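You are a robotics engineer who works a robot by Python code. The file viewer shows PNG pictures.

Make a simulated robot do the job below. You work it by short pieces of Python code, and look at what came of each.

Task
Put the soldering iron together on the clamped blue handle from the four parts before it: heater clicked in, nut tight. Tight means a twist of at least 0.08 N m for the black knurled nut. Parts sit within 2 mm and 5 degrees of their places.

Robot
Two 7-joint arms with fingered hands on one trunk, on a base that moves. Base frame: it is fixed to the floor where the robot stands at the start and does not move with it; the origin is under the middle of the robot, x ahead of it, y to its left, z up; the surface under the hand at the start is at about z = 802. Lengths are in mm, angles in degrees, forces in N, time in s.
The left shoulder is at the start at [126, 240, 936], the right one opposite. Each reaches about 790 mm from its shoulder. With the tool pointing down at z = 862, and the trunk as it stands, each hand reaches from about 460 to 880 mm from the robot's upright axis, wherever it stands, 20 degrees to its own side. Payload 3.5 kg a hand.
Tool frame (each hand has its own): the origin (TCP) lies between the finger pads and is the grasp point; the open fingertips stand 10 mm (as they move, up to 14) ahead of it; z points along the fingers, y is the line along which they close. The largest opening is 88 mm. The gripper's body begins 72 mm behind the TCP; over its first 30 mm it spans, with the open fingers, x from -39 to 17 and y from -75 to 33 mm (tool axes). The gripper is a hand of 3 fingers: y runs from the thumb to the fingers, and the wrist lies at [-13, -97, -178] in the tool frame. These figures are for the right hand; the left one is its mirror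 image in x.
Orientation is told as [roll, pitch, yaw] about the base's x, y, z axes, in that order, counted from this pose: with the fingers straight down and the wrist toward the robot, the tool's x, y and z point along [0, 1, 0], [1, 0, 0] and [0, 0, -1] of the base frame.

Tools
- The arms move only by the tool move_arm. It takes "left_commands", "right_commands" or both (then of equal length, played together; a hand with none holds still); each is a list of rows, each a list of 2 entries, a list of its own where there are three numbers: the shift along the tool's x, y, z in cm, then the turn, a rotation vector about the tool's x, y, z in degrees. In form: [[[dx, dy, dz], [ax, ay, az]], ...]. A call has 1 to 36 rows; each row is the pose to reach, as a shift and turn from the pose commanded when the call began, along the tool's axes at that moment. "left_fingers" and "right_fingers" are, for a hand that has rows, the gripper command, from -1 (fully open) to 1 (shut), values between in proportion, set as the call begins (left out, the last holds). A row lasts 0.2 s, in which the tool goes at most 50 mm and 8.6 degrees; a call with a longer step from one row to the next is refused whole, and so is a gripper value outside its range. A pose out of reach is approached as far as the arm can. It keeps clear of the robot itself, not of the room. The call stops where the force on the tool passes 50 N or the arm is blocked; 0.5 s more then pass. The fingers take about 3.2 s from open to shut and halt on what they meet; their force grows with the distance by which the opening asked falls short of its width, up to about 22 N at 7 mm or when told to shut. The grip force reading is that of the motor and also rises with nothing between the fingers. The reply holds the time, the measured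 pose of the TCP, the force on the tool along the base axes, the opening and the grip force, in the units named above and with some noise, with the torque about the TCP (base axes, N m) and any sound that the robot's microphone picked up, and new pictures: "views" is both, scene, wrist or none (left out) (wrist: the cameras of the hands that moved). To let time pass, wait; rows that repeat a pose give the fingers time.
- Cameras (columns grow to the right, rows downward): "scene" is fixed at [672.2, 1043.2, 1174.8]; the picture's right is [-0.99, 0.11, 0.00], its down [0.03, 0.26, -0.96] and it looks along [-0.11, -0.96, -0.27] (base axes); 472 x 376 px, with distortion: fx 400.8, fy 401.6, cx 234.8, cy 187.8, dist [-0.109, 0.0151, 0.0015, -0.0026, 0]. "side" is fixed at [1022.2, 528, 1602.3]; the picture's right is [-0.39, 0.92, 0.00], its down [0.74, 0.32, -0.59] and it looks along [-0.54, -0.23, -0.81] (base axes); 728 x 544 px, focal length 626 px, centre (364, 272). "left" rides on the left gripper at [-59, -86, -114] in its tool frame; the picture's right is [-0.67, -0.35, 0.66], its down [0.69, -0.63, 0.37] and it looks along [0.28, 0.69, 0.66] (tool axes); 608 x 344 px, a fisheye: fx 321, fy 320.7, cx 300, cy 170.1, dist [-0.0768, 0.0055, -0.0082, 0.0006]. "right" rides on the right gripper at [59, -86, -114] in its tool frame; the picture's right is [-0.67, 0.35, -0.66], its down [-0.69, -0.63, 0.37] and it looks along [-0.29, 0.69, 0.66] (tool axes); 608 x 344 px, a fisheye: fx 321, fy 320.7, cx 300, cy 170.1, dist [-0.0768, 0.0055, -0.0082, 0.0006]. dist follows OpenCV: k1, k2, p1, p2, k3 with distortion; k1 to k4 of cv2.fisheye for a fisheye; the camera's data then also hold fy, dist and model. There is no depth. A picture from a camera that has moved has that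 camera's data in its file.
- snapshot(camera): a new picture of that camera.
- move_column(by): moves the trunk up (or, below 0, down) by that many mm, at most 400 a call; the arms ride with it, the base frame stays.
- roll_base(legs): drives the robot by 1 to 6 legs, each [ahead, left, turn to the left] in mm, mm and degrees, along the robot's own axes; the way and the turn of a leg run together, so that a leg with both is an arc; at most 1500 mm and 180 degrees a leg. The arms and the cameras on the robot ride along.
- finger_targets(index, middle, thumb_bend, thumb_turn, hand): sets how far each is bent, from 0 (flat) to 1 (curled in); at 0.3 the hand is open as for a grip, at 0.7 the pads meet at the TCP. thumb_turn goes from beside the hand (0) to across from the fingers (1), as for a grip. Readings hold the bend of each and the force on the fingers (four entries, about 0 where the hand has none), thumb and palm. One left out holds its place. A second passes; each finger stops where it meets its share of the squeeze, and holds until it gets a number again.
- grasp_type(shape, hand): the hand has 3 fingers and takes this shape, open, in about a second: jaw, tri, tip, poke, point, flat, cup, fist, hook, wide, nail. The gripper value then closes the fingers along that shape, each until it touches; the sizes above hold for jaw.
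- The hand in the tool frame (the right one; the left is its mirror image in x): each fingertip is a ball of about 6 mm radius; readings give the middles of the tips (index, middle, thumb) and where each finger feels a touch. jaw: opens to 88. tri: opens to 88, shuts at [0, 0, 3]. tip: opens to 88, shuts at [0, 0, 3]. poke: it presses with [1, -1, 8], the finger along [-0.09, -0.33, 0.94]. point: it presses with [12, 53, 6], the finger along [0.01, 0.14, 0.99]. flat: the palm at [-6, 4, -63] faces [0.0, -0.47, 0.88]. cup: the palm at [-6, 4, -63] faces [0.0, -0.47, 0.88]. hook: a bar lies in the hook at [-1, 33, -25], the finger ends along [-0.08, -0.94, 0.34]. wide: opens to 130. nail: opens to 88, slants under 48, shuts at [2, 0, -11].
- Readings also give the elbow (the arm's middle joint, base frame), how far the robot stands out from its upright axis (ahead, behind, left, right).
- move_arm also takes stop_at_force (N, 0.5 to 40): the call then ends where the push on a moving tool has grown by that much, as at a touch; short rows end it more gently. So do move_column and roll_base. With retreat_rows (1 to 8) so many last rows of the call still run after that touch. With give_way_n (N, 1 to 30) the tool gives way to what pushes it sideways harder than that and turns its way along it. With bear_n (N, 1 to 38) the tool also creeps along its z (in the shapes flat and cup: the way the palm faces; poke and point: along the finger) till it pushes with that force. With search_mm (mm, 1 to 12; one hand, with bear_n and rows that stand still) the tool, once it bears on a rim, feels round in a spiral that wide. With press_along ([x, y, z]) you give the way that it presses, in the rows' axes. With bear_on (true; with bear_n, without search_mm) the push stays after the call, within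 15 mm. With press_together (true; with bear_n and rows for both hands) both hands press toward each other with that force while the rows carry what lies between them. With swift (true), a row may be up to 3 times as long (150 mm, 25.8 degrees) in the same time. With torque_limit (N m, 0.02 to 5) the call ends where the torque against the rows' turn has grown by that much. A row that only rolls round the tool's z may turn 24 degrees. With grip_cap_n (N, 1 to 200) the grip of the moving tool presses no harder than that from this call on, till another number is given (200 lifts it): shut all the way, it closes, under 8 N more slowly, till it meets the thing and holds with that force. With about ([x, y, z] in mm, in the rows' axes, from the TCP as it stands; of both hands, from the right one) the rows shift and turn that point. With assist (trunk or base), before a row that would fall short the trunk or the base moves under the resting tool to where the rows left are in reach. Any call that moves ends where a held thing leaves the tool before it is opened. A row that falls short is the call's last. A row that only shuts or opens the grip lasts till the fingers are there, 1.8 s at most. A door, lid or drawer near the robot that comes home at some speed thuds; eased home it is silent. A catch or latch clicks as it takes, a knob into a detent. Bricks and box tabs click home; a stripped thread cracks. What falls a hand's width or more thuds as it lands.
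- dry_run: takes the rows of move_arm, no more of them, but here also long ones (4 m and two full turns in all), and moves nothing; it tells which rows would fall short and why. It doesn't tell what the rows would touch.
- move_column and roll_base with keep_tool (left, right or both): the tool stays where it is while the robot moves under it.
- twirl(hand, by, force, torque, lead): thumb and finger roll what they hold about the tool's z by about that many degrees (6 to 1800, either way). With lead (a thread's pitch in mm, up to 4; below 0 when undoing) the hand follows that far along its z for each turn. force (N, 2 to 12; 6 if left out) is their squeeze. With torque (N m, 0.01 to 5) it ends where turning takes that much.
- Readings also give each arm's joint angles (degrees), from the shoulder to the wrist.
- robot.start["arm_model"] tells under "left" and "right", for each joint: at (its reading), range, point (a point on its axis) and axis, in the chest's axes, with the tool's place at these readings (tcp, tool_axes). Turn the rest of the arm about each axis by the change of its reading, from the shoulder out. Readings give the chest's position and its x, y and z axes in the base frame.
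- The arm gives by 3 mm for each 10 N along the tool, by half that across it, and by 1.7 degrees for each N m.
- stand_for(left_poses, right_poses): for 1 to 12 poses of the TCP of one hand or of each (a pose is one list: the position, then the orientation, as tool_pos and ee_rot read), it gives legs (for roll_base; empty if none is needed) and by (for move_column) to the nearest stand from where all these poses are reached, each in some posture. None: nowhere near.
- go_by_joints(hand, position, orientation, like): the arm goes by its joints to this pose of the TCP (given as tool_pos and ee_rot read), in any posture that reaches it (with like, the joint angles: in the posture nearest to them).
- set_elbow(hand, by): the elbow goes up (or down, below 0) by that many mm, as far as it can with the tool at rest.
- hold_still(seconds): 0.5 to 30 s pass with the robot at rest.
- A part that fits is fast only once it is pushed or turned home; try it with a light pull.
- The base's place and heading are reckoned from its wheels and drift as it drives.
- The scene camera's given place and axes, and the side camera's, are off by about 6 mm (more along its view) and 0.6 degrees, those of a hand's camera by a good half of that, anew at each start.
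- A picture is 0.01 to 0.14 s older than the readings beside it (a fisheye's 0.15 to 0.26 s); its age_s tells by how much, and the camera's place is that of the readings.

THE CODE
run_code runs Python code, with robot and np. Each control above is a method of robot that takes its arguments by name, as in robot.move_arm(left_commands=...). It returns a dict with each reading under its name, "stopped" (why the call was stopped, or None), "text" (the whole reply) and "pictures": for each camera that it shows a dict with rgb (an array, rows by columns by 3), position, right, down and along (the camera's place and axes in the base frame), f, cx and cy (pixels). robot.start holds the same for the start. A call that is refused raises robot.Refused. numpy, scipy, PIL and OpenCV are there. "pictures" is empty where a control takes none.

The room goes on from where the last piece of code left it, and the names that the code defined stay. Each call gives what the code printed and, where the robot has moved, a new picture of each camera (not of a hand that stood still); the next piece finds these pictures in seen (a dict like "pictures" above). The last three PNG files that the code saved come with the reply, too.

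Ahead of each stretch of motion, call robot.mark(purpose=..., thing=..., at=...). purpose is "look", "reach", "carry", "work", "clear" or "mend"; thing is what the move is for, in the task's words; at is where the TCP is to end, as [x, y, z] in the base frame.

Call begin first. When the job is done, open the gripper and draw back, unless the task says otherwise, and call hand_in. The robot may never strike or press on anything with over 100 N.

Request:
begin()

```text
The code runs in /workdir/runs/start0.
time_s: 0.0
left_tool_pos: [388.0, 430.5, 1073.3]
left_ee_rot: [-0.1, 0.1, 0.1]
left_ft_force: [-0.7, 0.5, 0.8]
left_torque: [0.01, 0.01, 0.02]
left_width: 87.9
left_gripper_force: 0.0
left_shape: jaw
left_bend: [0.3, 0.3, 0.3, 0.97]
left_finger forces: [0.1, 0.0, 0.1, 0.0, 0.0, 0.1]
left_fingertips: [[-6.0, 49.3, 2.2], [8.6, 50.5, 2.4], [-0.5, -49.3, 1.4]]
left_joint angles: [-19.0, 100.1, 104.3, 103.8, 160.0, -144.1, 83.0]
left_elbow: [155.0, 532.0, 1017.4]
right_tool_pos: [480.0, 15.9, 1104.1]
right_ee_rot: [0.1, 0.0, -0.1]
right_ft_force: [0.1, 0.3, -0.7]
right_torque: [-0.04, 0.0, 0.03]
right_width: 87.7
right_gripper_force: 0.1
right_shape: jaw
right_bend: [0.3, 0.3, 0.3, 0.97]
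right_finger forces: [0.0, 0.1, 0.0, 0.0, 0.0, 0.1]
right_fingertips: [[5.4, 49.3, 2.2], [-8.1, 49.6, 3.7], [0.5, -49.8, 1.3]]
right_joint angles: [170.0, 47.5, -89.5, 90.5, -107.6, 111.9, -139.3]
right_elbow: [316.6, -269.6, 1214.2]
trunk travel left (down, up): [-50.0, 404.0]
robot x, y, heading: [-0.2, 1.6, 0.0]
stands out: [543.0, 252.0, 596.0, 326.0]
chest position: [98.3, 1.9, 948.5]
chest axes: [[0.9085, -0.0007, -0.4178], [0.0, 1.0, -0.0016], [0.4178, 0.0014, 0.9085]]
at 0 s; pictures: scene, right, left, side
```

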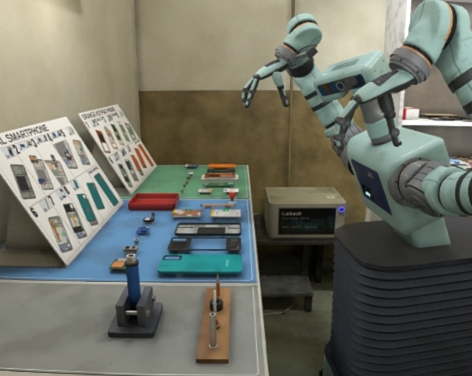

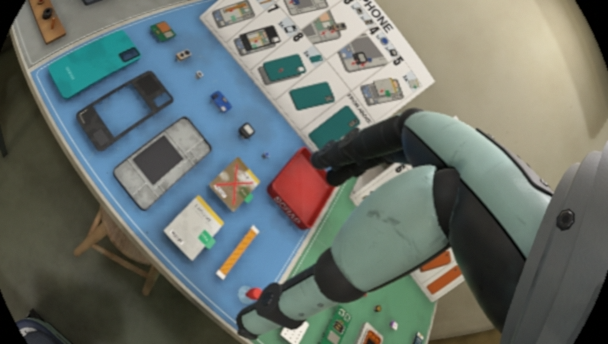

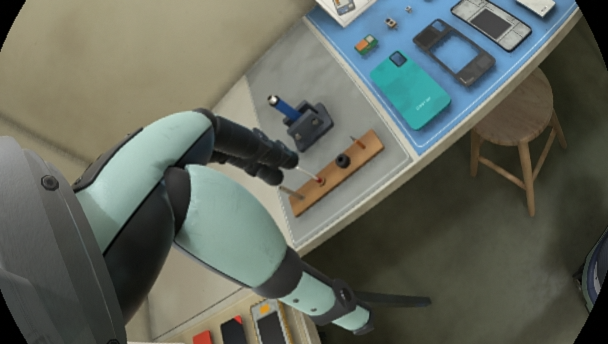

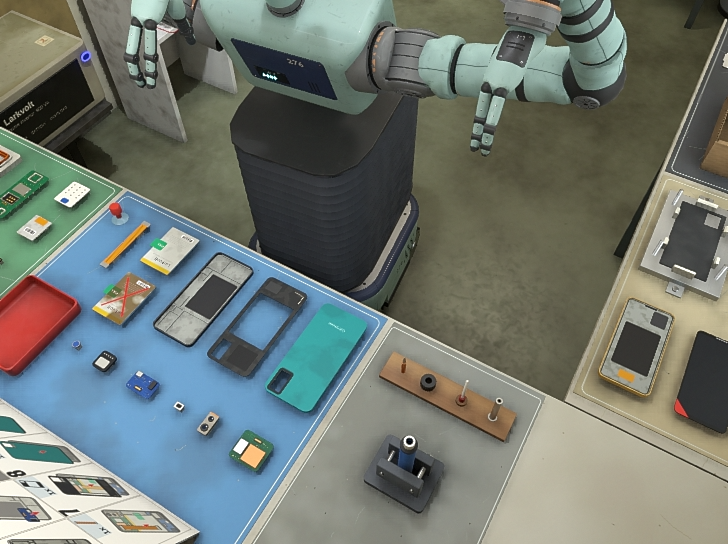

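```python
from PIL import Image
import cv2, json
P=robot.start["pictures"]
for k,v in P.items():
    print(k,{a:(b if a!='rgb' else b.shape) for a,b in v.items()})
print(robot.start.keys())
print(robot.start["arm_model"])
def crop(pic,box,s,name):
    im=Image.fromarray(pic['rgb'] if isinstance(pic,dict) else pic).crop(box)
    im=im.resize((int(im.width*s),int(im.height*s)),Image.BICUBIC); im.save(name)
crop(P['side'],(350,335,530,525),6,'a.png')
crop(P['scene'],(90,230,260,376),7,'b.png')
crop(P['left'],(250,80,400,230),7,'c.png')
```

```text
scene {'position': array([ 672.2, 1043.2, 1174.8]), 'right': array([-0.9938,  0.1116,  0.    ]), 'down': array([ 0.0296,  0.2638, -0.9641]), 'along': array([-0.1076, -0.9581, -0.2655]), 'f': 400.8, 'cx': 234.8, 'cy': 187.8, 'fy': 401.6, 'dist': array([-0.109 ,  0.0151,  0.0015, -0.0026,  0.    ]), 'model': 'radial', 'age_s': 0.079, 'rgb': (376, 472, 3)}
right {'position': array([ 394.2,   75.1, 1219.2]), 'right': array([ 0.3478, -0.6715,  0.6543]), 'down': array([-0.6303, -0.6841, -0.3671]), 'along': array([ 0.6941, -0.2848, -0.6612]), 'f': 321.0, 'cx': 300.0, 'cy': 170.1, 'fy': 320.7, 'dist': array([-0.0768,  0.0055, -0.0082,  0.0006]), 'model': 'fisheye', 'age_s': 0.205, 'rgb': (344, 608, 3)}
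left {'position': array([ 301.9,  370.7, 1186.5]), 'right': array([-0.3467, -0.6714, -0.6551]), 'down': array([-0.6324,  0.6831, -0.3655]), 'along': array([ 0.6928,  0.2875, -0.6614]), 'f': 321.0, 'cx': 300.0, 'cy': 170.1, 'fy': 320.7, 'dist': array([-0.0768,  0.0055, -0.0082,  0.0006]), 'model': 'fisheye', 'age_s': 0.2, 'rgb': (344, 608, 3)}
side {'position': array([1022.2,  528. , 1602.3]), 'right': array([-0.3936,  0.9193,  0.    ]), 'down': array([ 0.7414,  0.3175, -0.5912]), 'along': array([-0.5435, -0.2327, -0.8065]), 'f': 625.6, 'cx': 364.0, 'cy': 272.0, 'age_s': 0.087, 'rgb': (544, 728, 3)}
dict_keys(['stopped', 'text', 'time_s', 'left_tool_pos', 'left_ee_rot', 'left_ft_force', 'left_torque', 'left_width', 'left_gripper_force', 'left_shape', 'left_bend', 'left_finger forces', 'left_fingertips', 'left_joint angles', 'left_elbow', 'right_tool_pos', 'right_ee_rot', 'right_ft_force', 'right_torque', 'right_width', 'right_gripper_force', 'right_shape', 'right_bend', 'right_finger forces', 'right_fingertips', 'right_joint angles', 'right_elbow', 'trunk travel left (down, up)', 'robot x, y, heading', 'stands out', 'chest position', 'chest axes', 'pictures', 'arm_model'])
{'left': {'at': [-18.96, 100.14, 104.34, 103.76, 160.04, -144.08, 82.96], 'range': [[-66.0, 170.0], [-23.0, 147.0], [-147.0, 147.0], [2.0, 144.0], [-164.0, 164.0], [-164.0, 164.0], [-172.0, 172.0]], 'point': [[35.7, 171.5, 0.2], [29.2, 238.6, 1.3], [25.5, 327.3, 17.9], [18.9, 529.1, 85.0], [25.8, 518.0, 180.0], [41.7, 438.6, 356.7], [90.2, 438.8, 330.8]], 'axis': [[0.0018, -0.9549, -0.2969], [0.947, 0.0971, -0.3063], [0.0412, -0.9821, -0.1837], [0.9964, 0.0541, -0.0655], [-0.0819, 0.4087, -0.909], [-0.8453, -0.109, -0.5231], [-0.8824, -0.004, 0.4706]], 'slides': [False, False, False, False, False, False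, False], 'tcp': [204.6, 426.7, 236.3], 'tool_axes': [[-0.004, 1.0, 0.001], [0.9068, 0.0032, 0.4215], [0.4215, 0.0026, -0.9068]]}, 'right': {'at': [169.99, 47.53, -89.54, 90.54, -107.61, 111.94, -139.31], 'range': [[-66.0, 170.0], [-23.0, 147.0], [-147.0, 147.0], [2.0, 144.0], [-164.0, 164.0], [-164.0, 164.0], [-172.0, 172.0]], 'point': [[36.0, -174.5, -0.3], [39.3, -230.3, 37.4], [52.5, -251.3, 124.3], [85.6, -272.3, 333.4], [96.9, -189.7, 380.8], [111.8, -0.4, 422.5], [160.4, -0.2, 396.6]], 'axis': [[-0.0006, -0.9558, 0.2941], [0.9855, -0.0505, -0.1621], [0.1463, -0.2327, 0.9615], [-0.9861, 0.0426, 0.1603], [0.0769, 0.9738, 0.2142], [0.1755, 0.6604, -0.7301], [0.8825, 0.0029, -0.4703]], 'slides': [False, False, False, False, False, False, False], 'tcp': [274.7, 13.0, 302.2], 'tool_axes': [[-0.0006, 1.0, 0.0051], [0.9067, -0.0016, 0.4218], [0.4218, 0.0049, -0.9067]]}}
at 0 s; pictures: a.png, b.png, c.png
```

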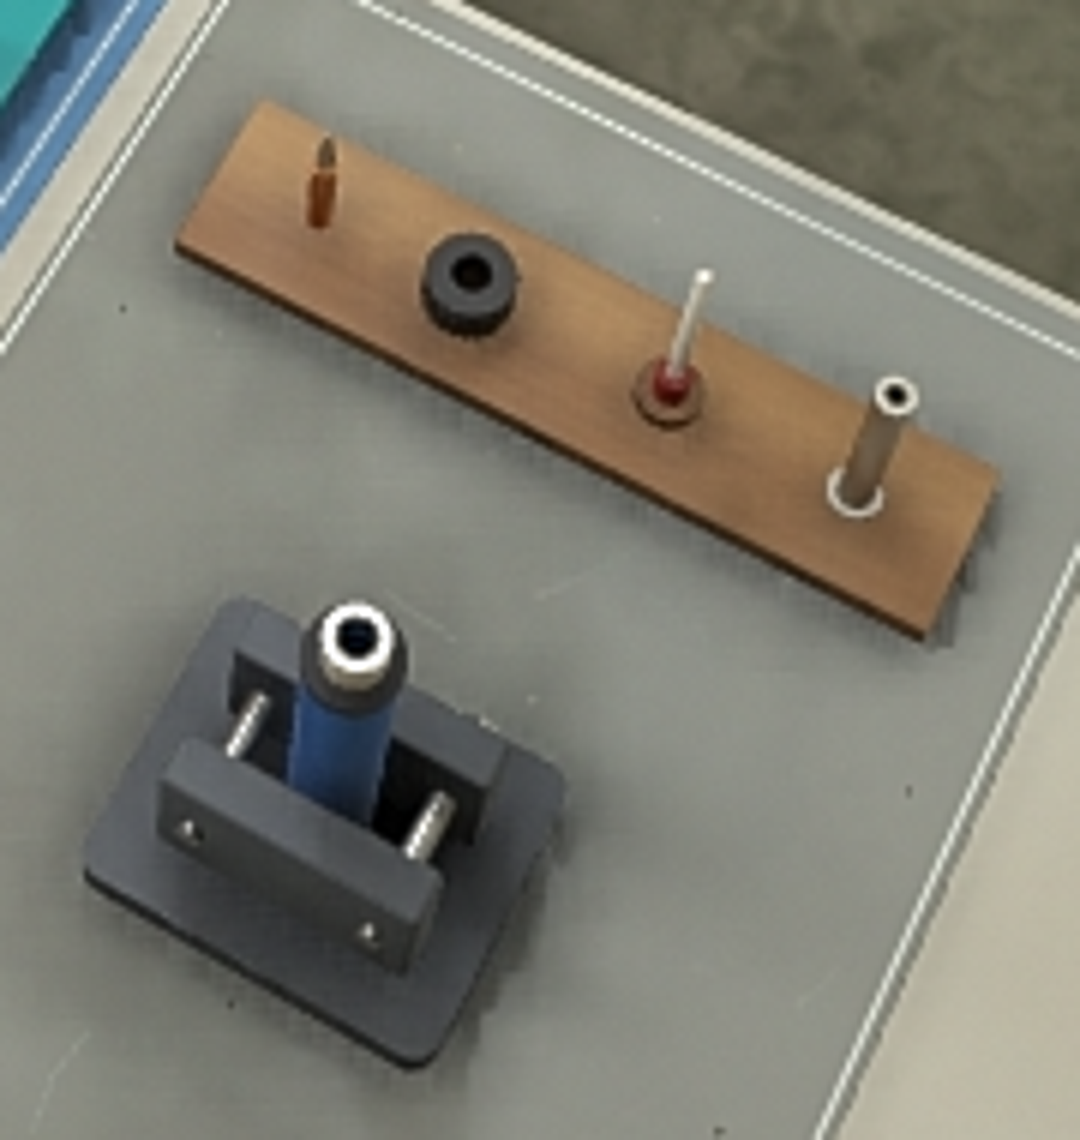

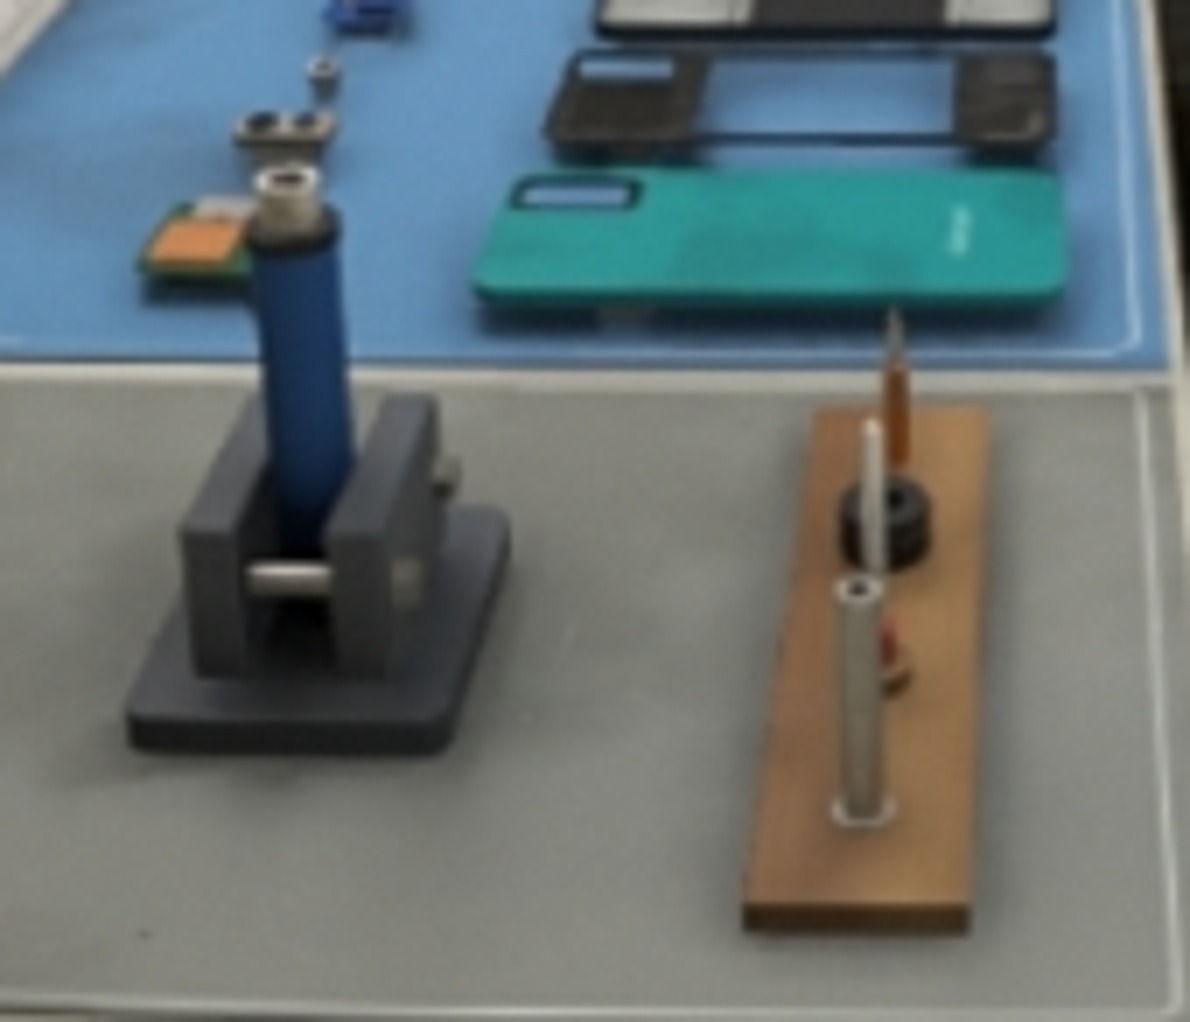

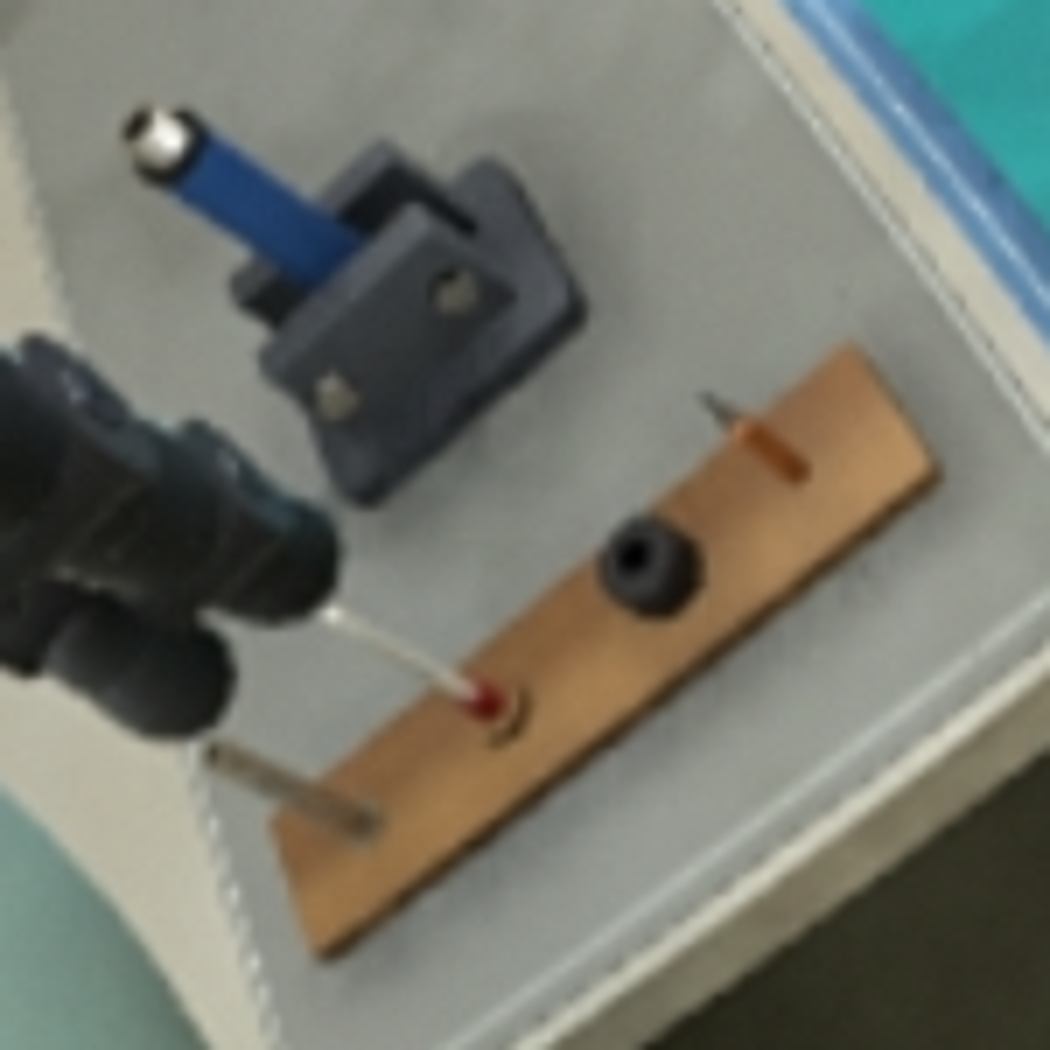

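```python
def avg(cam,n=8):
    L=[robot.snapshot(camera=cam)['pictures'][cam] for _ in range(n)]
    p=dict(L[-1]); p['rgb']=np.mean([l['rgb'].astype(float) for l in L],0).round().astype(np.uint8)
    for k in ('position','right','down','along'): p[k]=np.mean([l[k] for l in L],0)
    return p
def Rc(p):
    R=np.array([p['right'],p['down'],p['along']],float)
    u,s,vt=np.linalg.svd(R); return u@vt
def proj(p,X):
    X=np.atleast_2d(np.array(X,float)); c=(X-p['position'])@Rc(p).T
    x=c[:,0]/c[:,2]; y=c[:,1]/c[:,2]; fx=p['f']; fy=p.get('fy',fx); m=p.get('model')
    if m=='fisheye':
        r=np.hypot(c[:,0],c[:,1]); th=np.arctan2(r,c[:,2]); k=p['dist']
        td=th*(1+k[0]*th**2+k[1]*th**4+k[2]*th**6+k[3]*th**8)
        x=c[:,0]/r*td; y=c[:,1]/r*td
    elif m=='radial':
        k1,k2,p1,p2,k3=p['dist']; r2=x*x+y*y; d=1+k1*r2+k2*r2**2+k3*r2**3
        x,y=x*d+2*p1*x*y+p2*(r2+2*x*x), y*d+p1*(r2+2*y*y)+2*p2*x*y
    return np.c_[fx*x+p['cx'],fy*y+p['cy']]
def ray(p,uv):
    fx=p['f']; fy=p.get('fy',fx); m=p.get('model')
    K=np.array([[fx,0,p['cx']],[0,fy,p['cy']],[0,0,1.]]); a=np.array(uv,float).reshape(1,1,2)
    if m=='fisheye': n=cv2.fisheye.undistortPoints(a,K,np.array(p['dist'],float)).ravel()
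    elif m=='radial': n=cv2.undistortPoints(a,K,np.array(p['dist'],float)).ravel()
    else: n=np.array([(uv[0]-p['cx'])/fx,(uv[1]-p['cy'])/fy])
    d=Rc(p).T@np.array([n[0],n[1],1]); return d/np.linalg.norm(d)
def tri(obs):
    A=np.zeros((3,3)); b=np.zeros(3)
    for p,uv in obs:
        d=ray(p,uv); M=np.eye(3)-np.outer(d,d); A+=M; b+=M@p['position']
    X=np.linalg.solve(A,b)
    return X,[ (proj(p,X)[0]-uv).round(1) for p,uv in obs]
def onz(p,uv,z):
    d=ray(p,uv); return p['position']+d*(z-p['position'][2])/d[2]
A0={c:avg(c) for c in ('side','scene','left','right')}
print(robot.snapshot(camera='side')['time_s'] if 'time_s' in robot.snapshot(camera='side') else None)
crop(A0['side'],(385,345,515,465),9,'a.png')
crop(A0['scene'],(110,245,240,365),9,'b.png')
crop(A0['left'],(260,90,390,220),9,'c.png')
```

```text
None
at 0 s; pictures: a.png, b.png, c.png
```

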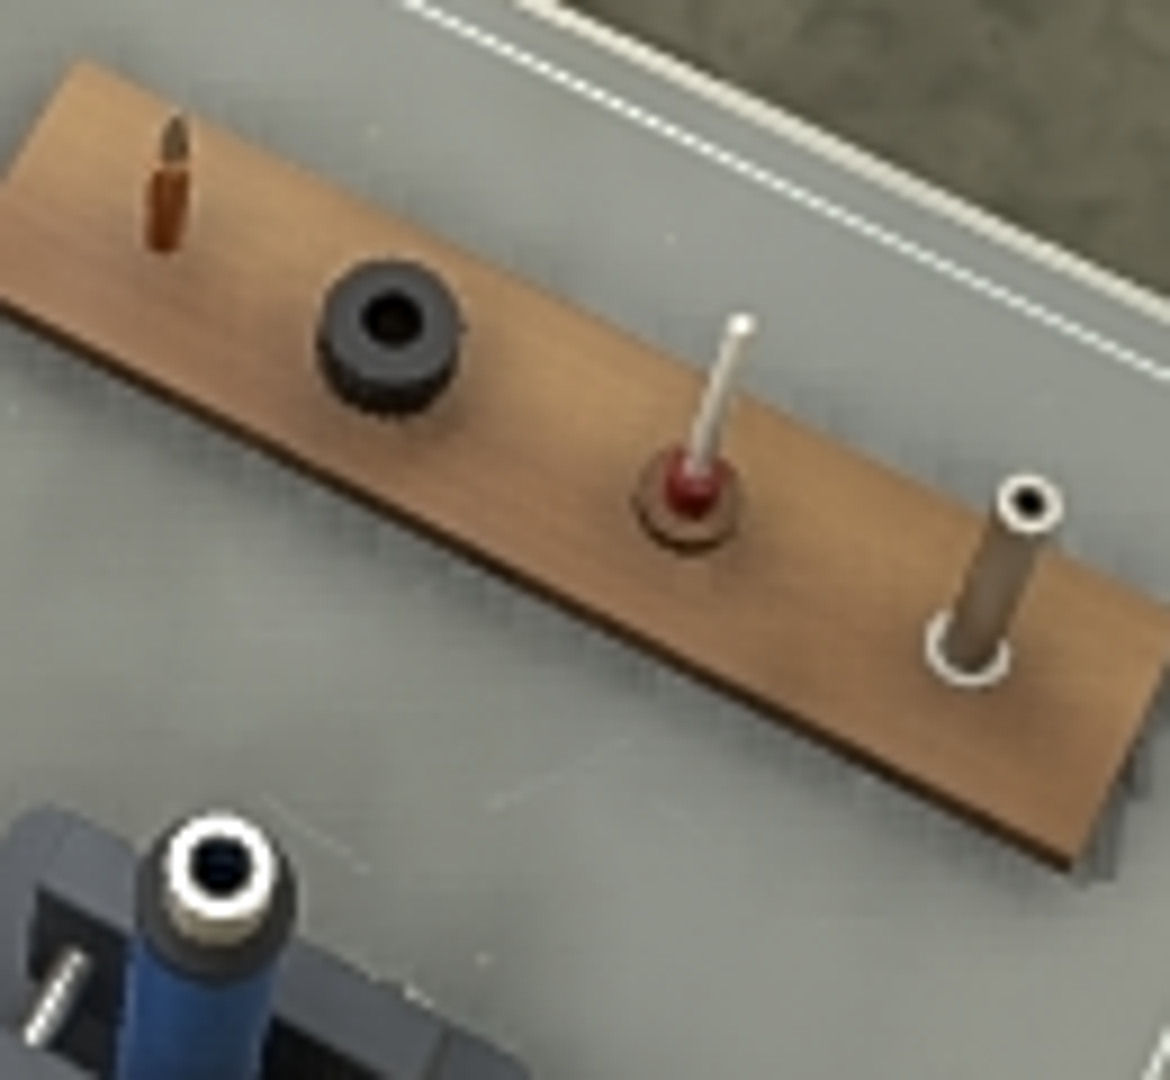

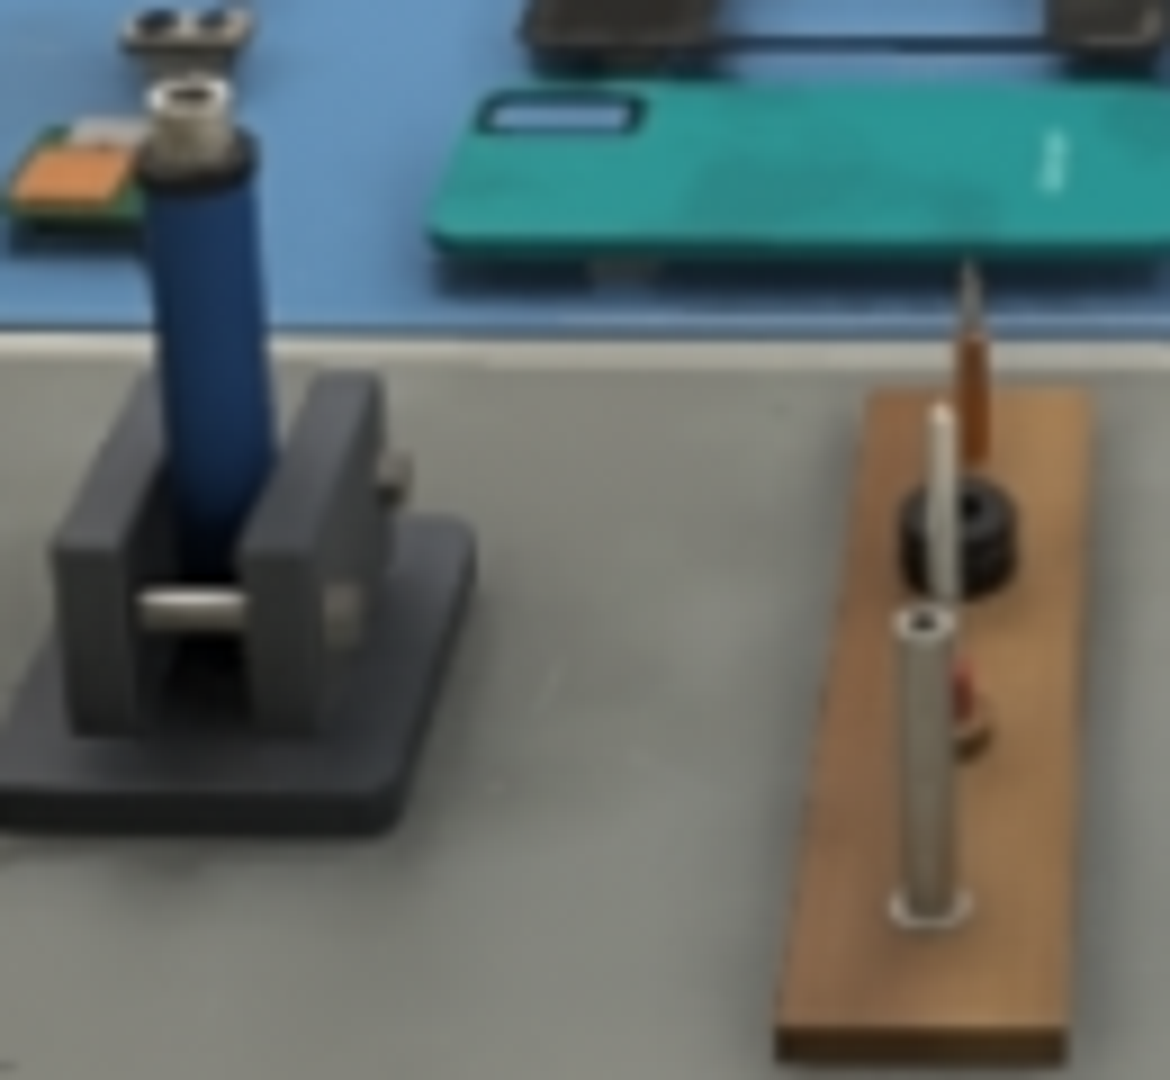

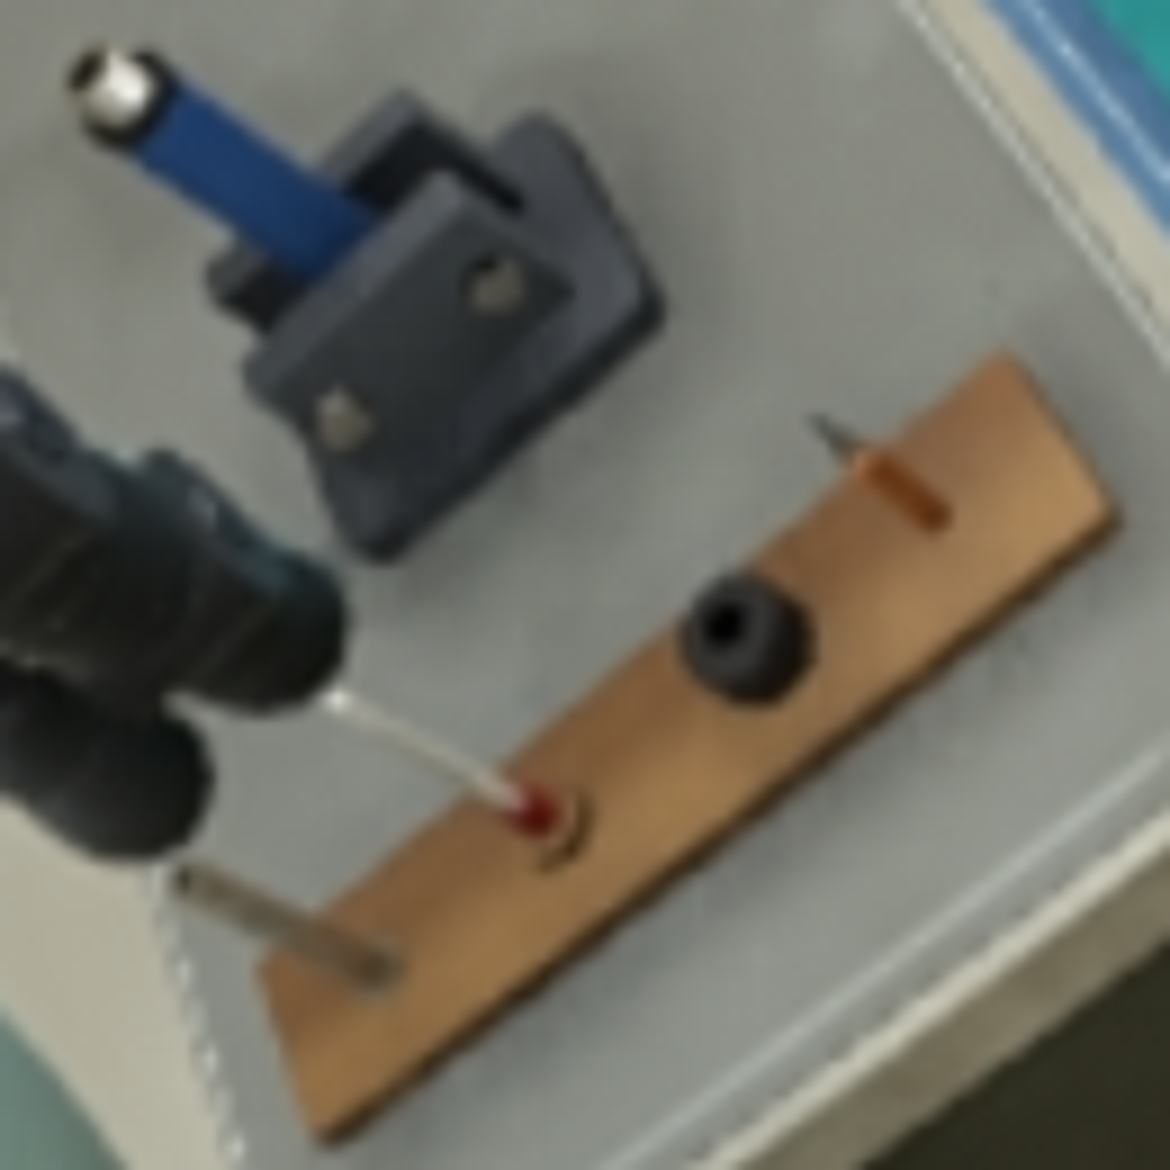

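```python
def U(o,s,x,y): return np.array([o[0]+x/s-0.5,o[1]+y/s-0.5])
S=lambda x,y:U((385,345),9,x,y); C=lambda x,y:U((110,245),9,x,y); L=lambda x,y:U((260,90),9,x,y)
S6=lambda x,y:U((350,335),6,x,y)
pts={
'mouth':dict(side=S(221,866),scene=C(189,95),left=L(90,72)),
'tip_top':dict(side=S(178,115),scene=C(969,258),left=L(810,414)),
'tip_sh':dict(side=S(171,170),scene=C(972,335),left=L(866,463)),
'tip_bot':dict(side=S(162,238),scene=C(973,458),left=L(938,519)),
'nut_top':dict(side=S(393,318),scene=C(960,508),left=L(724,624)),
'heat_top':dict(side=S(741,324),scene=C(940,410),left=L(333,698)),
'heat_red':dict(side=S(697,470),left=L(523,806)),
'sl_top':dict(side=S(1029,503),scene=C(924,622),left=L(183,878)),
'sl_bot':dict(side=S(967,648),scene=C(931,905),left=L(378,970)),
'b1':dict(side=S6(263,97),scene=C(1093,389),left=L(1120,508)),
'b2':dict(side=S6(174,240),scene=C(868,391),left=L(1004,346)),
'b3':dict(side=S6(922,630),scene=C(776,1026),left=L(256,968)),
'b4':dict(side=S6(1001,470),scene=C(1068,1027),left=L(320,1135)),
}
for k,v in pts.items():
    X,r=tri([(A0[c],uv) for c,uv in v.items()]); print(k,X.round(1),r)
```

```text
mouth [763.  472.6 917. ] [array([0.1, 4.3]), array([ 3.1, -1. ]), array([-0.2, -0.7])]
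tip_top [629.8 419.5 852. ] [array([0.3, 2.4]), array([ 1.7, -0.8]), array([ 0.2, -0.8])]
tip_sh [629.5 419.5 835. ] [array([0.5, 2. ]), array([ 1.6, -0.5]), array([ 0.2, -1.1])]
tip_bot [629.6 419.6 810.1] [array([0.6, 2.9]), array([ 1.6, -1.5]), array([ 0.6, -0.4])]
nut_top [634.9 458.7 823.2] [array([0.7, 3. ]), array([ 1.5, -1.8]), array([ 0.8, -0.1])]
heat_top [640.7 508.8 872.1] [array([0.7, 3.1]), array([ 1.8, -1.7]), array([ 0.7, -0.3])]
heat_red [637.3 507.5 824.9] [array([0.8, 0. ]), array([ 0.4, -0.5])]
sl_top [646.2 554.8 862. ] [array([1. , 3.3]), array([ 2. , -2.2]), array([ 0.9, -0.1])]
sl_bot [645.9 554.7 809.8] [array([1. , 3.4]), array([ 2. , -2.3]), array([ 0.8, -0. ])]
b1 [603.8 394.9 809.2] [array([0.2, 2.4]), array([ 1.4, -1.2]), array([ 0.4, -0.2])]
b2 [648.2 390.6 809.6] [array([0.4, 3.2]), array([ 1.8, -1.4]), array([ 0.5, -0.5])]
b3 [670.5 578.5 807.9] [array([1.8, 4.1]), array([ 2.5, -2.8]), array([ 1.1, -0.3])]
b4 [627.1 583.  807.6] [array([0.6, 3.5]), array([ 1.7, -2.8]), array([0.7, 0.6])]
at 0 s; pictures: none, as the robot has not moved
```

```python
for uv in [(392,318),(545,392),(565,402),(663,170),(120,186),(0,128)]:
    print(uv,onz(A0['side'],uv,802).round())
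for uv in [(420,215),(385,305),(250,240)]:
    print('base',uv,onz(A0['side'],uv,200).round(),onz(A0['side'],uv,100).round())
poses=[[763,473,z,0,0,0] for z in (915,1045)]+[[630,420,825,0,0,0],[635,459,815,0,0,0],[641,509,860,0,0,0],[646,555,850,0,0,0],[646,555,1045,0,0,0]]
print(robot.stand_for(left_poses=poses))
for yaw in (-30,30,60):
    print(yaw,robot.stand_for(left_poses=[p[:5]+[yaw] for p in poses]))
crop(A0['side'],(440,0,600,170),6,'a.png')
crop(A0['scene'],(230,0,440,160),6,'b.png')
crop(A0['left'],(0,0,608,344),2,'c.png')
```

```text
(392, 318) [545. 370. 802.]
(545, 392) [574. 610. 802.]
(565, 402) [578. 639. 802.]
(663, 170) [ 61. 703. 802.]
(120, 186) [ 479. -173.  802.]
(0, 128) [ 443. -475.  802.]
base (420, 215) [-182.  194.  200.] [-268.  170.  100.]
base (385, 305) [156. 218. 200.] [ 94. 196. 100.]
base (250, 240) [ 101. -224.  200.] [  36. -278.  100.]
{'stopped': None, 'text': 'legs: [[225.0, 0.0, 0.0]]\nby: 100.0', 'legs': [[225.0, 0.0, 0.0]], 'by': 100.0, 'pictures': {}}
-30 {'stopped': None, 'text': 'legs: [[225.0, 75.0, 0.0]]\nby: 100.0', 'legs': [[225.0, 75.0, 0.0]], 'by': 100.0, 'pictures': {}}
30 {'stopped': None, 'text': 'legs: [[225.0, 0.0, 0.0]]\nby: 0.0', 'legs': [[225.0, 0.0, 0.0]], 'by': 0.0, 'pictures': {}}
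60 {'stopped': None, 'text': 'legs: [[225.0, 0.0, 0.0]]\nby: 0.0', 'legs': [[225.0, 0.0, 0.0]], 'by': 0.0, 'pictures': {}}
at 0 s; pictures: scene, side, a.png, b.png, c.png
```

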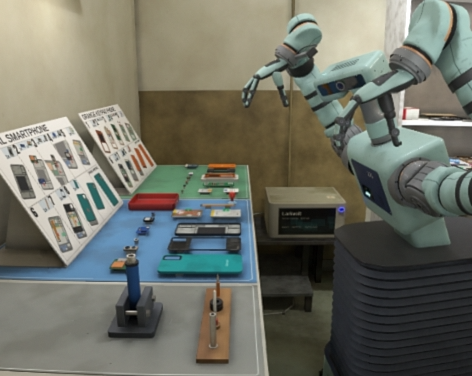

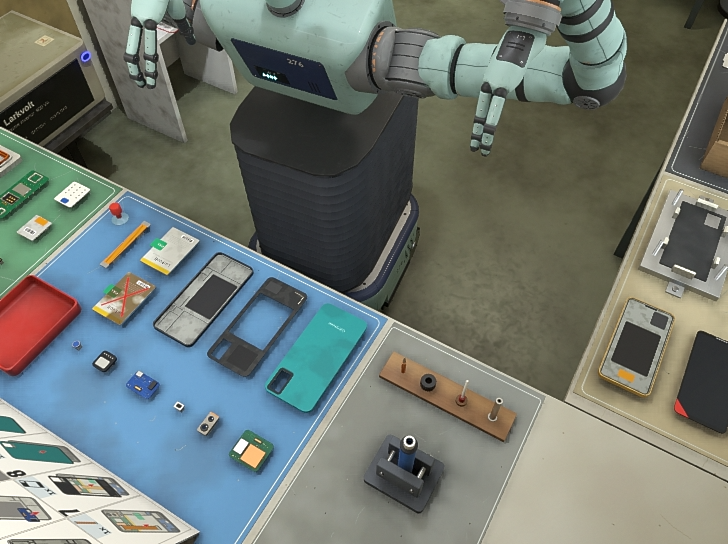

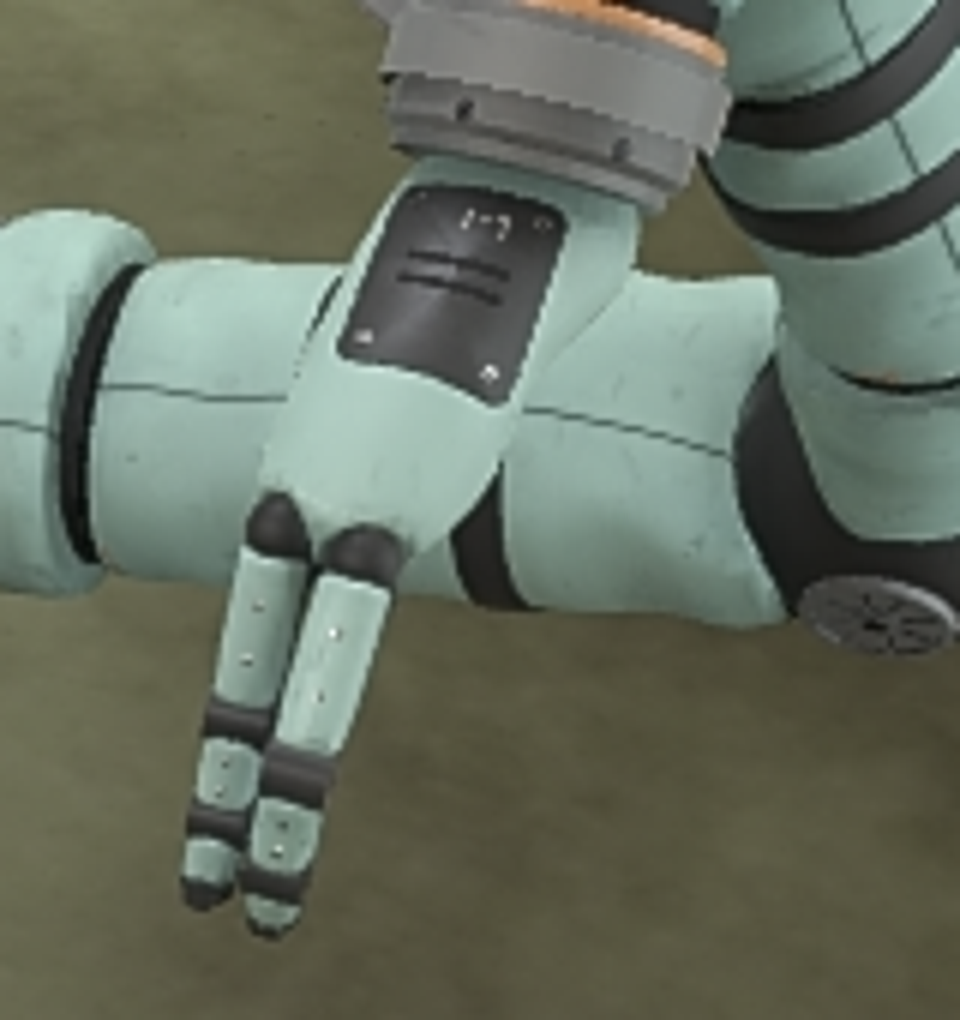

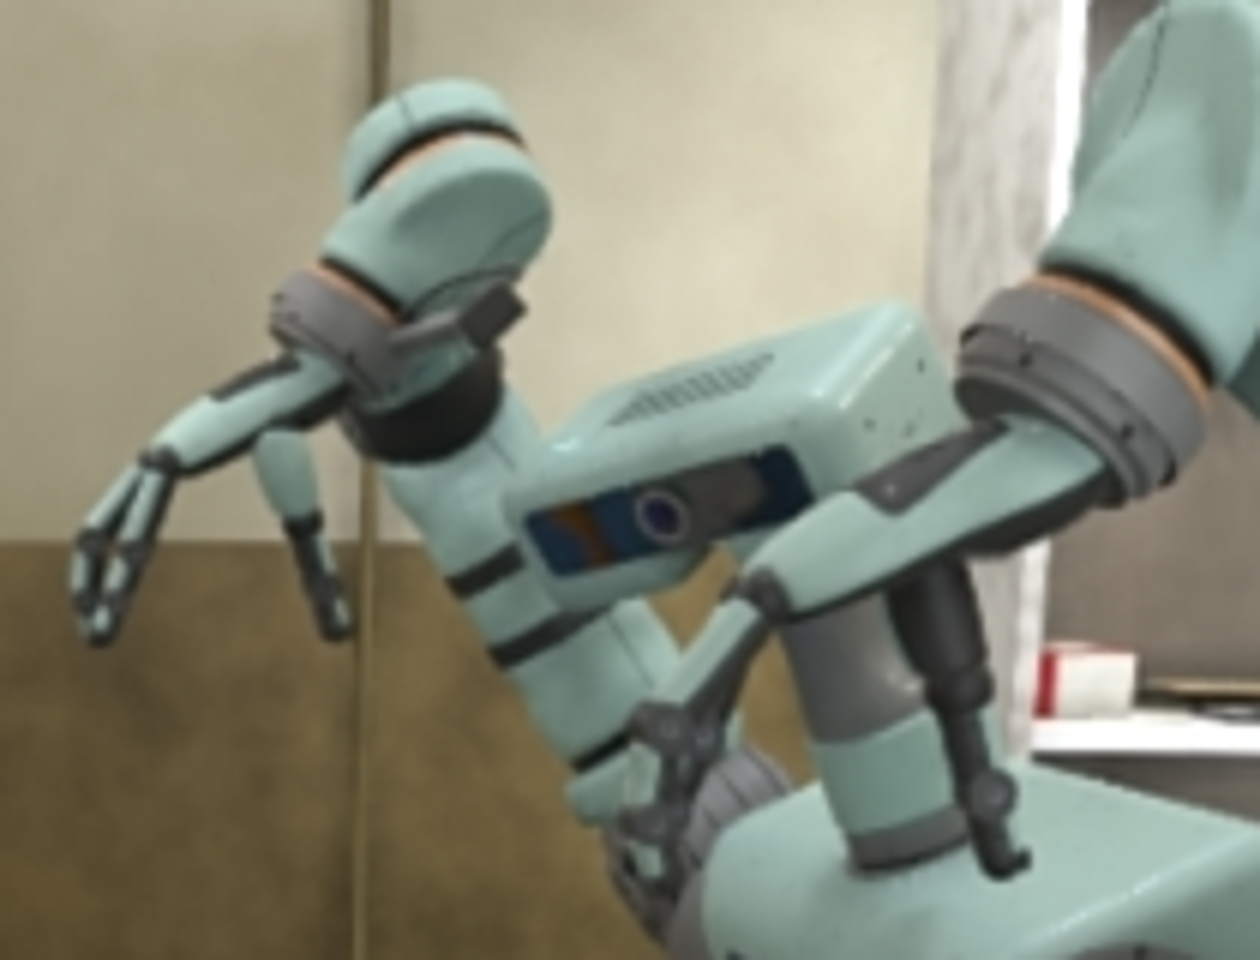

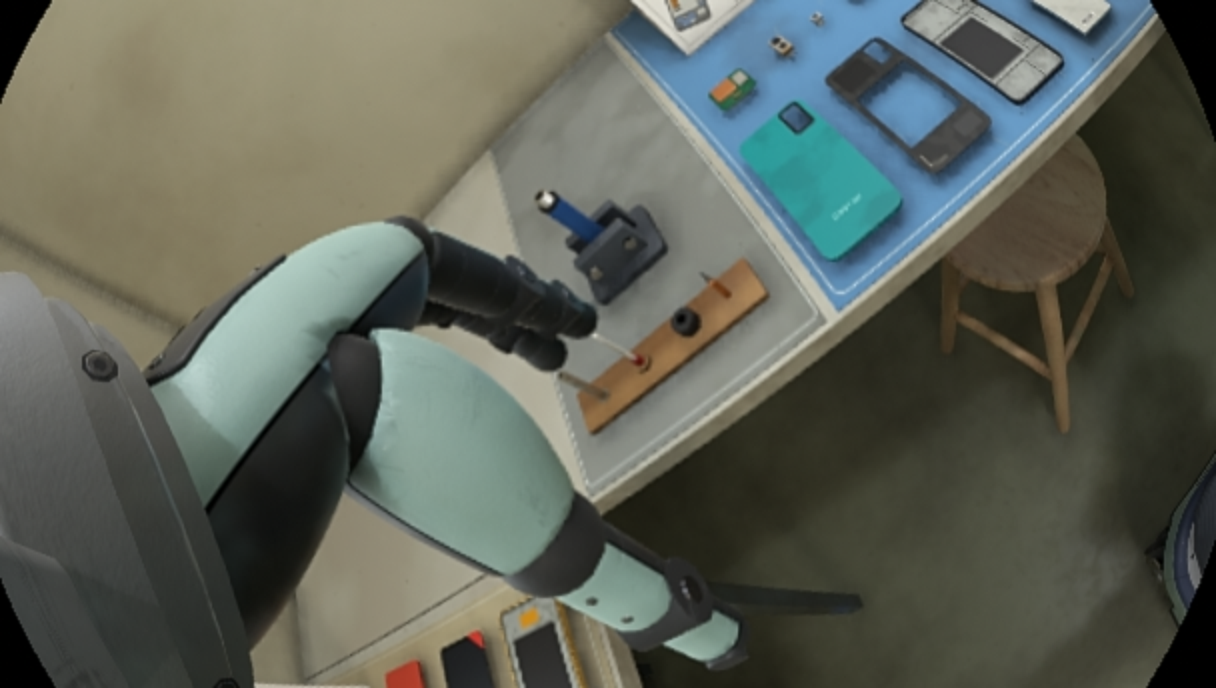

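```python
from scipy.spatial.transform import Rotation as Rot
from scipy.optimize import least_squares
np.set_printoptions(suppress=True,precision=2,linewidth=170)
AM=robot.start['arm_model']['left']
R0=np.array([[0,1,0],[1,0,0],[0,0,-1.]]).T
def Rtool(rpy): return Rot.from_euler('xyz',rpy,degrees=True).as_matrix()@R0
def fk(q):
    R=np.eye(3); t=np.zeros(3); pts=[]
    for i in range(7):
        p=np.array(AM['point'][i]); a=np.array(AM['axis'][i]); a=a/np.linalg.norm(a)
        pts.append(R@p+t)
        Ri=Rot.from_rotvec(a*np.radians(q[i]-AM['at'][i])).as_matrix()
        t=t+R@(p-Ri@p); R=R@Ri
    return R@np.array(AM['tcp'])+t, R@np.array(AM['tool_axes']).T, pts
cp=np.array(robot.start['chest position']); cR=np.array(robot.start['chest axes']).T
rg=np.array(AM['range'])
def ik(pos,rpy,q0,cp,cR):
    pt=cR.T@(np.array(pos)-cp); Rt=cR.T@Rtool(rpy)
    def f(q):
        p,R,_=fk(q)
        return np.r_[p-pt,Rot.from_matrix(R@Rt.T).as_rotvec()*300,0.01*(q-q0),0.05*np.maximum(0,20-(q-rg[:,0])),0.05*np.maximum(0,20-(rg[:,1]-q))]
    s=least_squares(f,np.clip(q0,rg[:,0]+.1,rg[:,1]-.1),bounds=(rg[:,0],rg[:,1]))
    return s.x,np.linalg.norm(s.fun[:6])
for uv in [(531,214),(472,175),(565,147)]: print('stool',onz(A0['left'],uv,0))
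print('leg',onz(A0['left'],(428,301),0),'base',onz(A0['left'],(578,270),150))
print('poster',tri([(A0['scene'],(47,121)),(A0['right'],(435,81))]))
for d,yaw in [((200,100,100),0),((200,100,100),20),((200,100,200),0),((200,100,200),20),((180,150,200),0),((180,150,300),0),((225,0,0),30)]:
    print(d,yaw)
    q=np.array(AM['at'])
    for p in [[641,509,860],[763,473,1045],[763,473,915],[630,420,820],[646,555,850]]:
        q,e=ik(p,[0,0,yaw],q,cp+d,cR); print('  ',p,q.round(),round(e,1),(cR@fk(q)[2][3]+cp+d).round())
```

```text
stool [522.65 172.45   0.  ]
stool [824.1  247.66   0.  ]
stool [ 587.37 -129.34    0.  ]
leg [543.52 683.75   0.  ] base [217.92 179.02 150.  ]
poster (array([1095.32, -183.17, 1059.38]), [array([-0.1, -0.4]), array([-0.4,  0.3])])
(200, 100, 100) 0
   [641, 509, 860] [   9.   55.   40.  135.   99. -114.   58.] 0.0 [324. 595. 869.]
   [763, 473, 1045] [  64.   81.    5.  107.  120. -127.   76.] 0.0 [ 491.  606. 1029.]
   [763, 473, 915] [  43.   64.   14.  117.   98. -120.   67.] 0.0 [465. 592. 917.]
   [630, 420, 820] [-43. 102.  49. 144.  61. -61.  91.] 0.1 [ 358.  633. 1105.]
   [646, 555, 850] [-43.  84.  58. 125.  89. -54.  42.] 0.0 [ 274.  637. 1073.]
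(200, 100, 100) 20
   [641, 509, 860] [-19.  82.  43. 138.  83. -88.  88.] 0.0 [ 304.  642. 1024.]
   [763, 473, 1045] [-10. 119.  55. 105. 115. -92.  84.] 0.0 [ 424.  594. 1170.]
   [763, 473, 915] [-23. 118.  46. 115.  92. -70.  91.] 0.0 [ 429.  601. 1151.]
   [630, 420, 820] [-66. 111.  71. 144.  64. -79. 123.] 5.6 [ 402.  620. 1122.]
   [646, 555, 850] [-47.  88.  60. 130.  77. -65.  79.] 0.0 [ 289.  637. 1089.]
(200, 100, 200) 0
   [641, 509, 860] [  4.  41.  30. 131.  76. -98.  40.] 0.0 [284. 549. 918.]
   [763, 473, 1045] [  44.   75.   11.  115.  103. -112.   68.] 0.0 [ 459.  613. 1070.]
   [763, 473, 915] [ 31.  60.   8. 117.  79. -98.  56.] 0.0 [422. 591. 983.]
   [630, 420, 820] [  3.  48.   7. 139.  55. -89.  59.] 0.0 [286. 565. 936.]
   [646, 555, 850] [ -3.  52.  30. 123.  77. -81.  32.] 0.0 [268. 587. 970.]
(200, 100, 200) 20
   [641, 509, 860] [  1.  52.  21. 135.  64. -98.  73.] 0.0 [287. 584. 960.]
   [763, 473, 1045] [  50.   80.    0.  118.  101. -120.   96.] 0.0 [ 467.  614. 1097.]
   [763, 473, 915] [  35.   68.   -3.  119.   74. -104.   88.] 0.0 [ 436.  605. 1019.]
   [630, 420, 820] [   8.   58.   -6.  141.   50. -102.   98.] 0.0 [325. 593. 965.]
   [646, 555, 850] [ -6.  61.  23. 127.  63. -82.  67.] 0.0 [ 274.  609. 1007.]
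(180, 150, 200) 0
   [641, 509, 860] [  9.  46.  18. 134.  70. -99.  52.] 0.0 [295. 610. 925.]
   [763, 473, 1045] [  57.   69.   -1.  116.  101. -119.   78.] 0.0 [ 484.  638. 1061.]
   [763, 473, 915] [  40.   58.   -2.  117.   76. -103.   65.] 0.0 [441. 624. 980.]
   [630, 420, 820] [ 14.  48.  -6. 139.  52. -98.  71.] 0.0 [318. 608. 921.]
   [646, 555, 850] [  3.  54.  21. 127.  71. -84.  45.] 0.0 [278. 639. 964.]
(180, 150, 300) 0
   [641, 509, 860] [  5.  36.  10. 123.  52. -80.  37.] 0.0 [264. 570. 994.]
   [763, 473, 1045] [  43.   57.    1.  117.   82. -111.   68.] 0.0 [ 453.  619. 1083.]
   [763, 473, 915] [ 32.  49.  -5. 110.  58. -87.  54.] 0.0 [ 409.  598. 1030.]
   [630, 420, 820] [  9.  39. -13. 125.  32. -76.  58.] 0.0 [283. 574. 994.]
   [646, 555, 850] [  1.  56.   4. 116.  53. -60.  42.] 0.0 [ 274.  642. 1068.]
(225, 0, 0) 30
   [641, 509, 860] [  -7.   73.   64.  125.  110. -121.   84.] 0.0 [322. 536. 876.]
   [763, 473, 1045] [  -8.  117.   66.   85.  125. -116.   81.] 0.0 [ 438.  498. 1069.]
   [763, 473, 915] [-14. 105.  57. 104. 108. -97.  83.] 0.0 [ 410.  526. 1019.]
   [630, 420, 820] [ -30.   81.   67.  142.   99. -103.  100.] 0.0 [304. 539. 948.]
   [646, 555, 850] [ -23.   75.   68.  117.  102. -101.   68.] 0.0 [292. 536. 915.]
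at 0 s; pictures: none, as the robot has not moved
```

```python
def show(r,keys=('stopped','time_s','left_tool_pos','left_ee_rot','left_ft_force','left_torque','left_width','left_gripper_force','left_fingertips','left_finger forces','left_joint angles','left_elbow')):
    global last; last=r
    print('\n'.join(l for l in r['text'].split('\n') if not l.startswith('right_')))
robot.mark(purpose='reach',thing='heater',at=[641,509,862])
r=robot.move_column(by=220,keep_tool='left'); show(r)
```

```text
time_s: 3.8
left_tool_pos: [386.7, 429.4, 1071.6]
left_ee_rot: [-0.2, 0.2, 0.1]
left_ft_force: [0.0, -0.3, 0.0]
left_torque: [-0.01, -0.02, 0.0]
left_width: 87.9
left_gripper_force: 0.0
left_shape: jaw
left_bend: [0.3, 0.3, 0.3, 0.97]
left_finger forces: [0.0, 0.1, 0.0, 0.1, 0.0, 0.1]
left_fingertips: [[-6.0, 49.3, 2.2], [8.6, 50.5, 2.4], [-0.5, -49.3, 1.4]]
left_joint angles: [-16.5, 86.3, 34.6, 123.0, 102.0, -82.6, 52.4]
left_elbow: [26.6, 542.5, 1188.6]
trunk travel left (down, up): [-270.0, 184.0]
robot x, y, heading: [-0.2, 1.6, 0.0]
stands out: [543.0, 252.0, 607.0, 315.0]
chest position: [0.9, 2.4, 1193.5]
chest axes: [[0.9956, -0.0002, -0.0935], [0.0, 1.0, -0.0017], [0.0935, 0.0017, 0.9956]]
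at 4 s; pictures: scene, right, side
```

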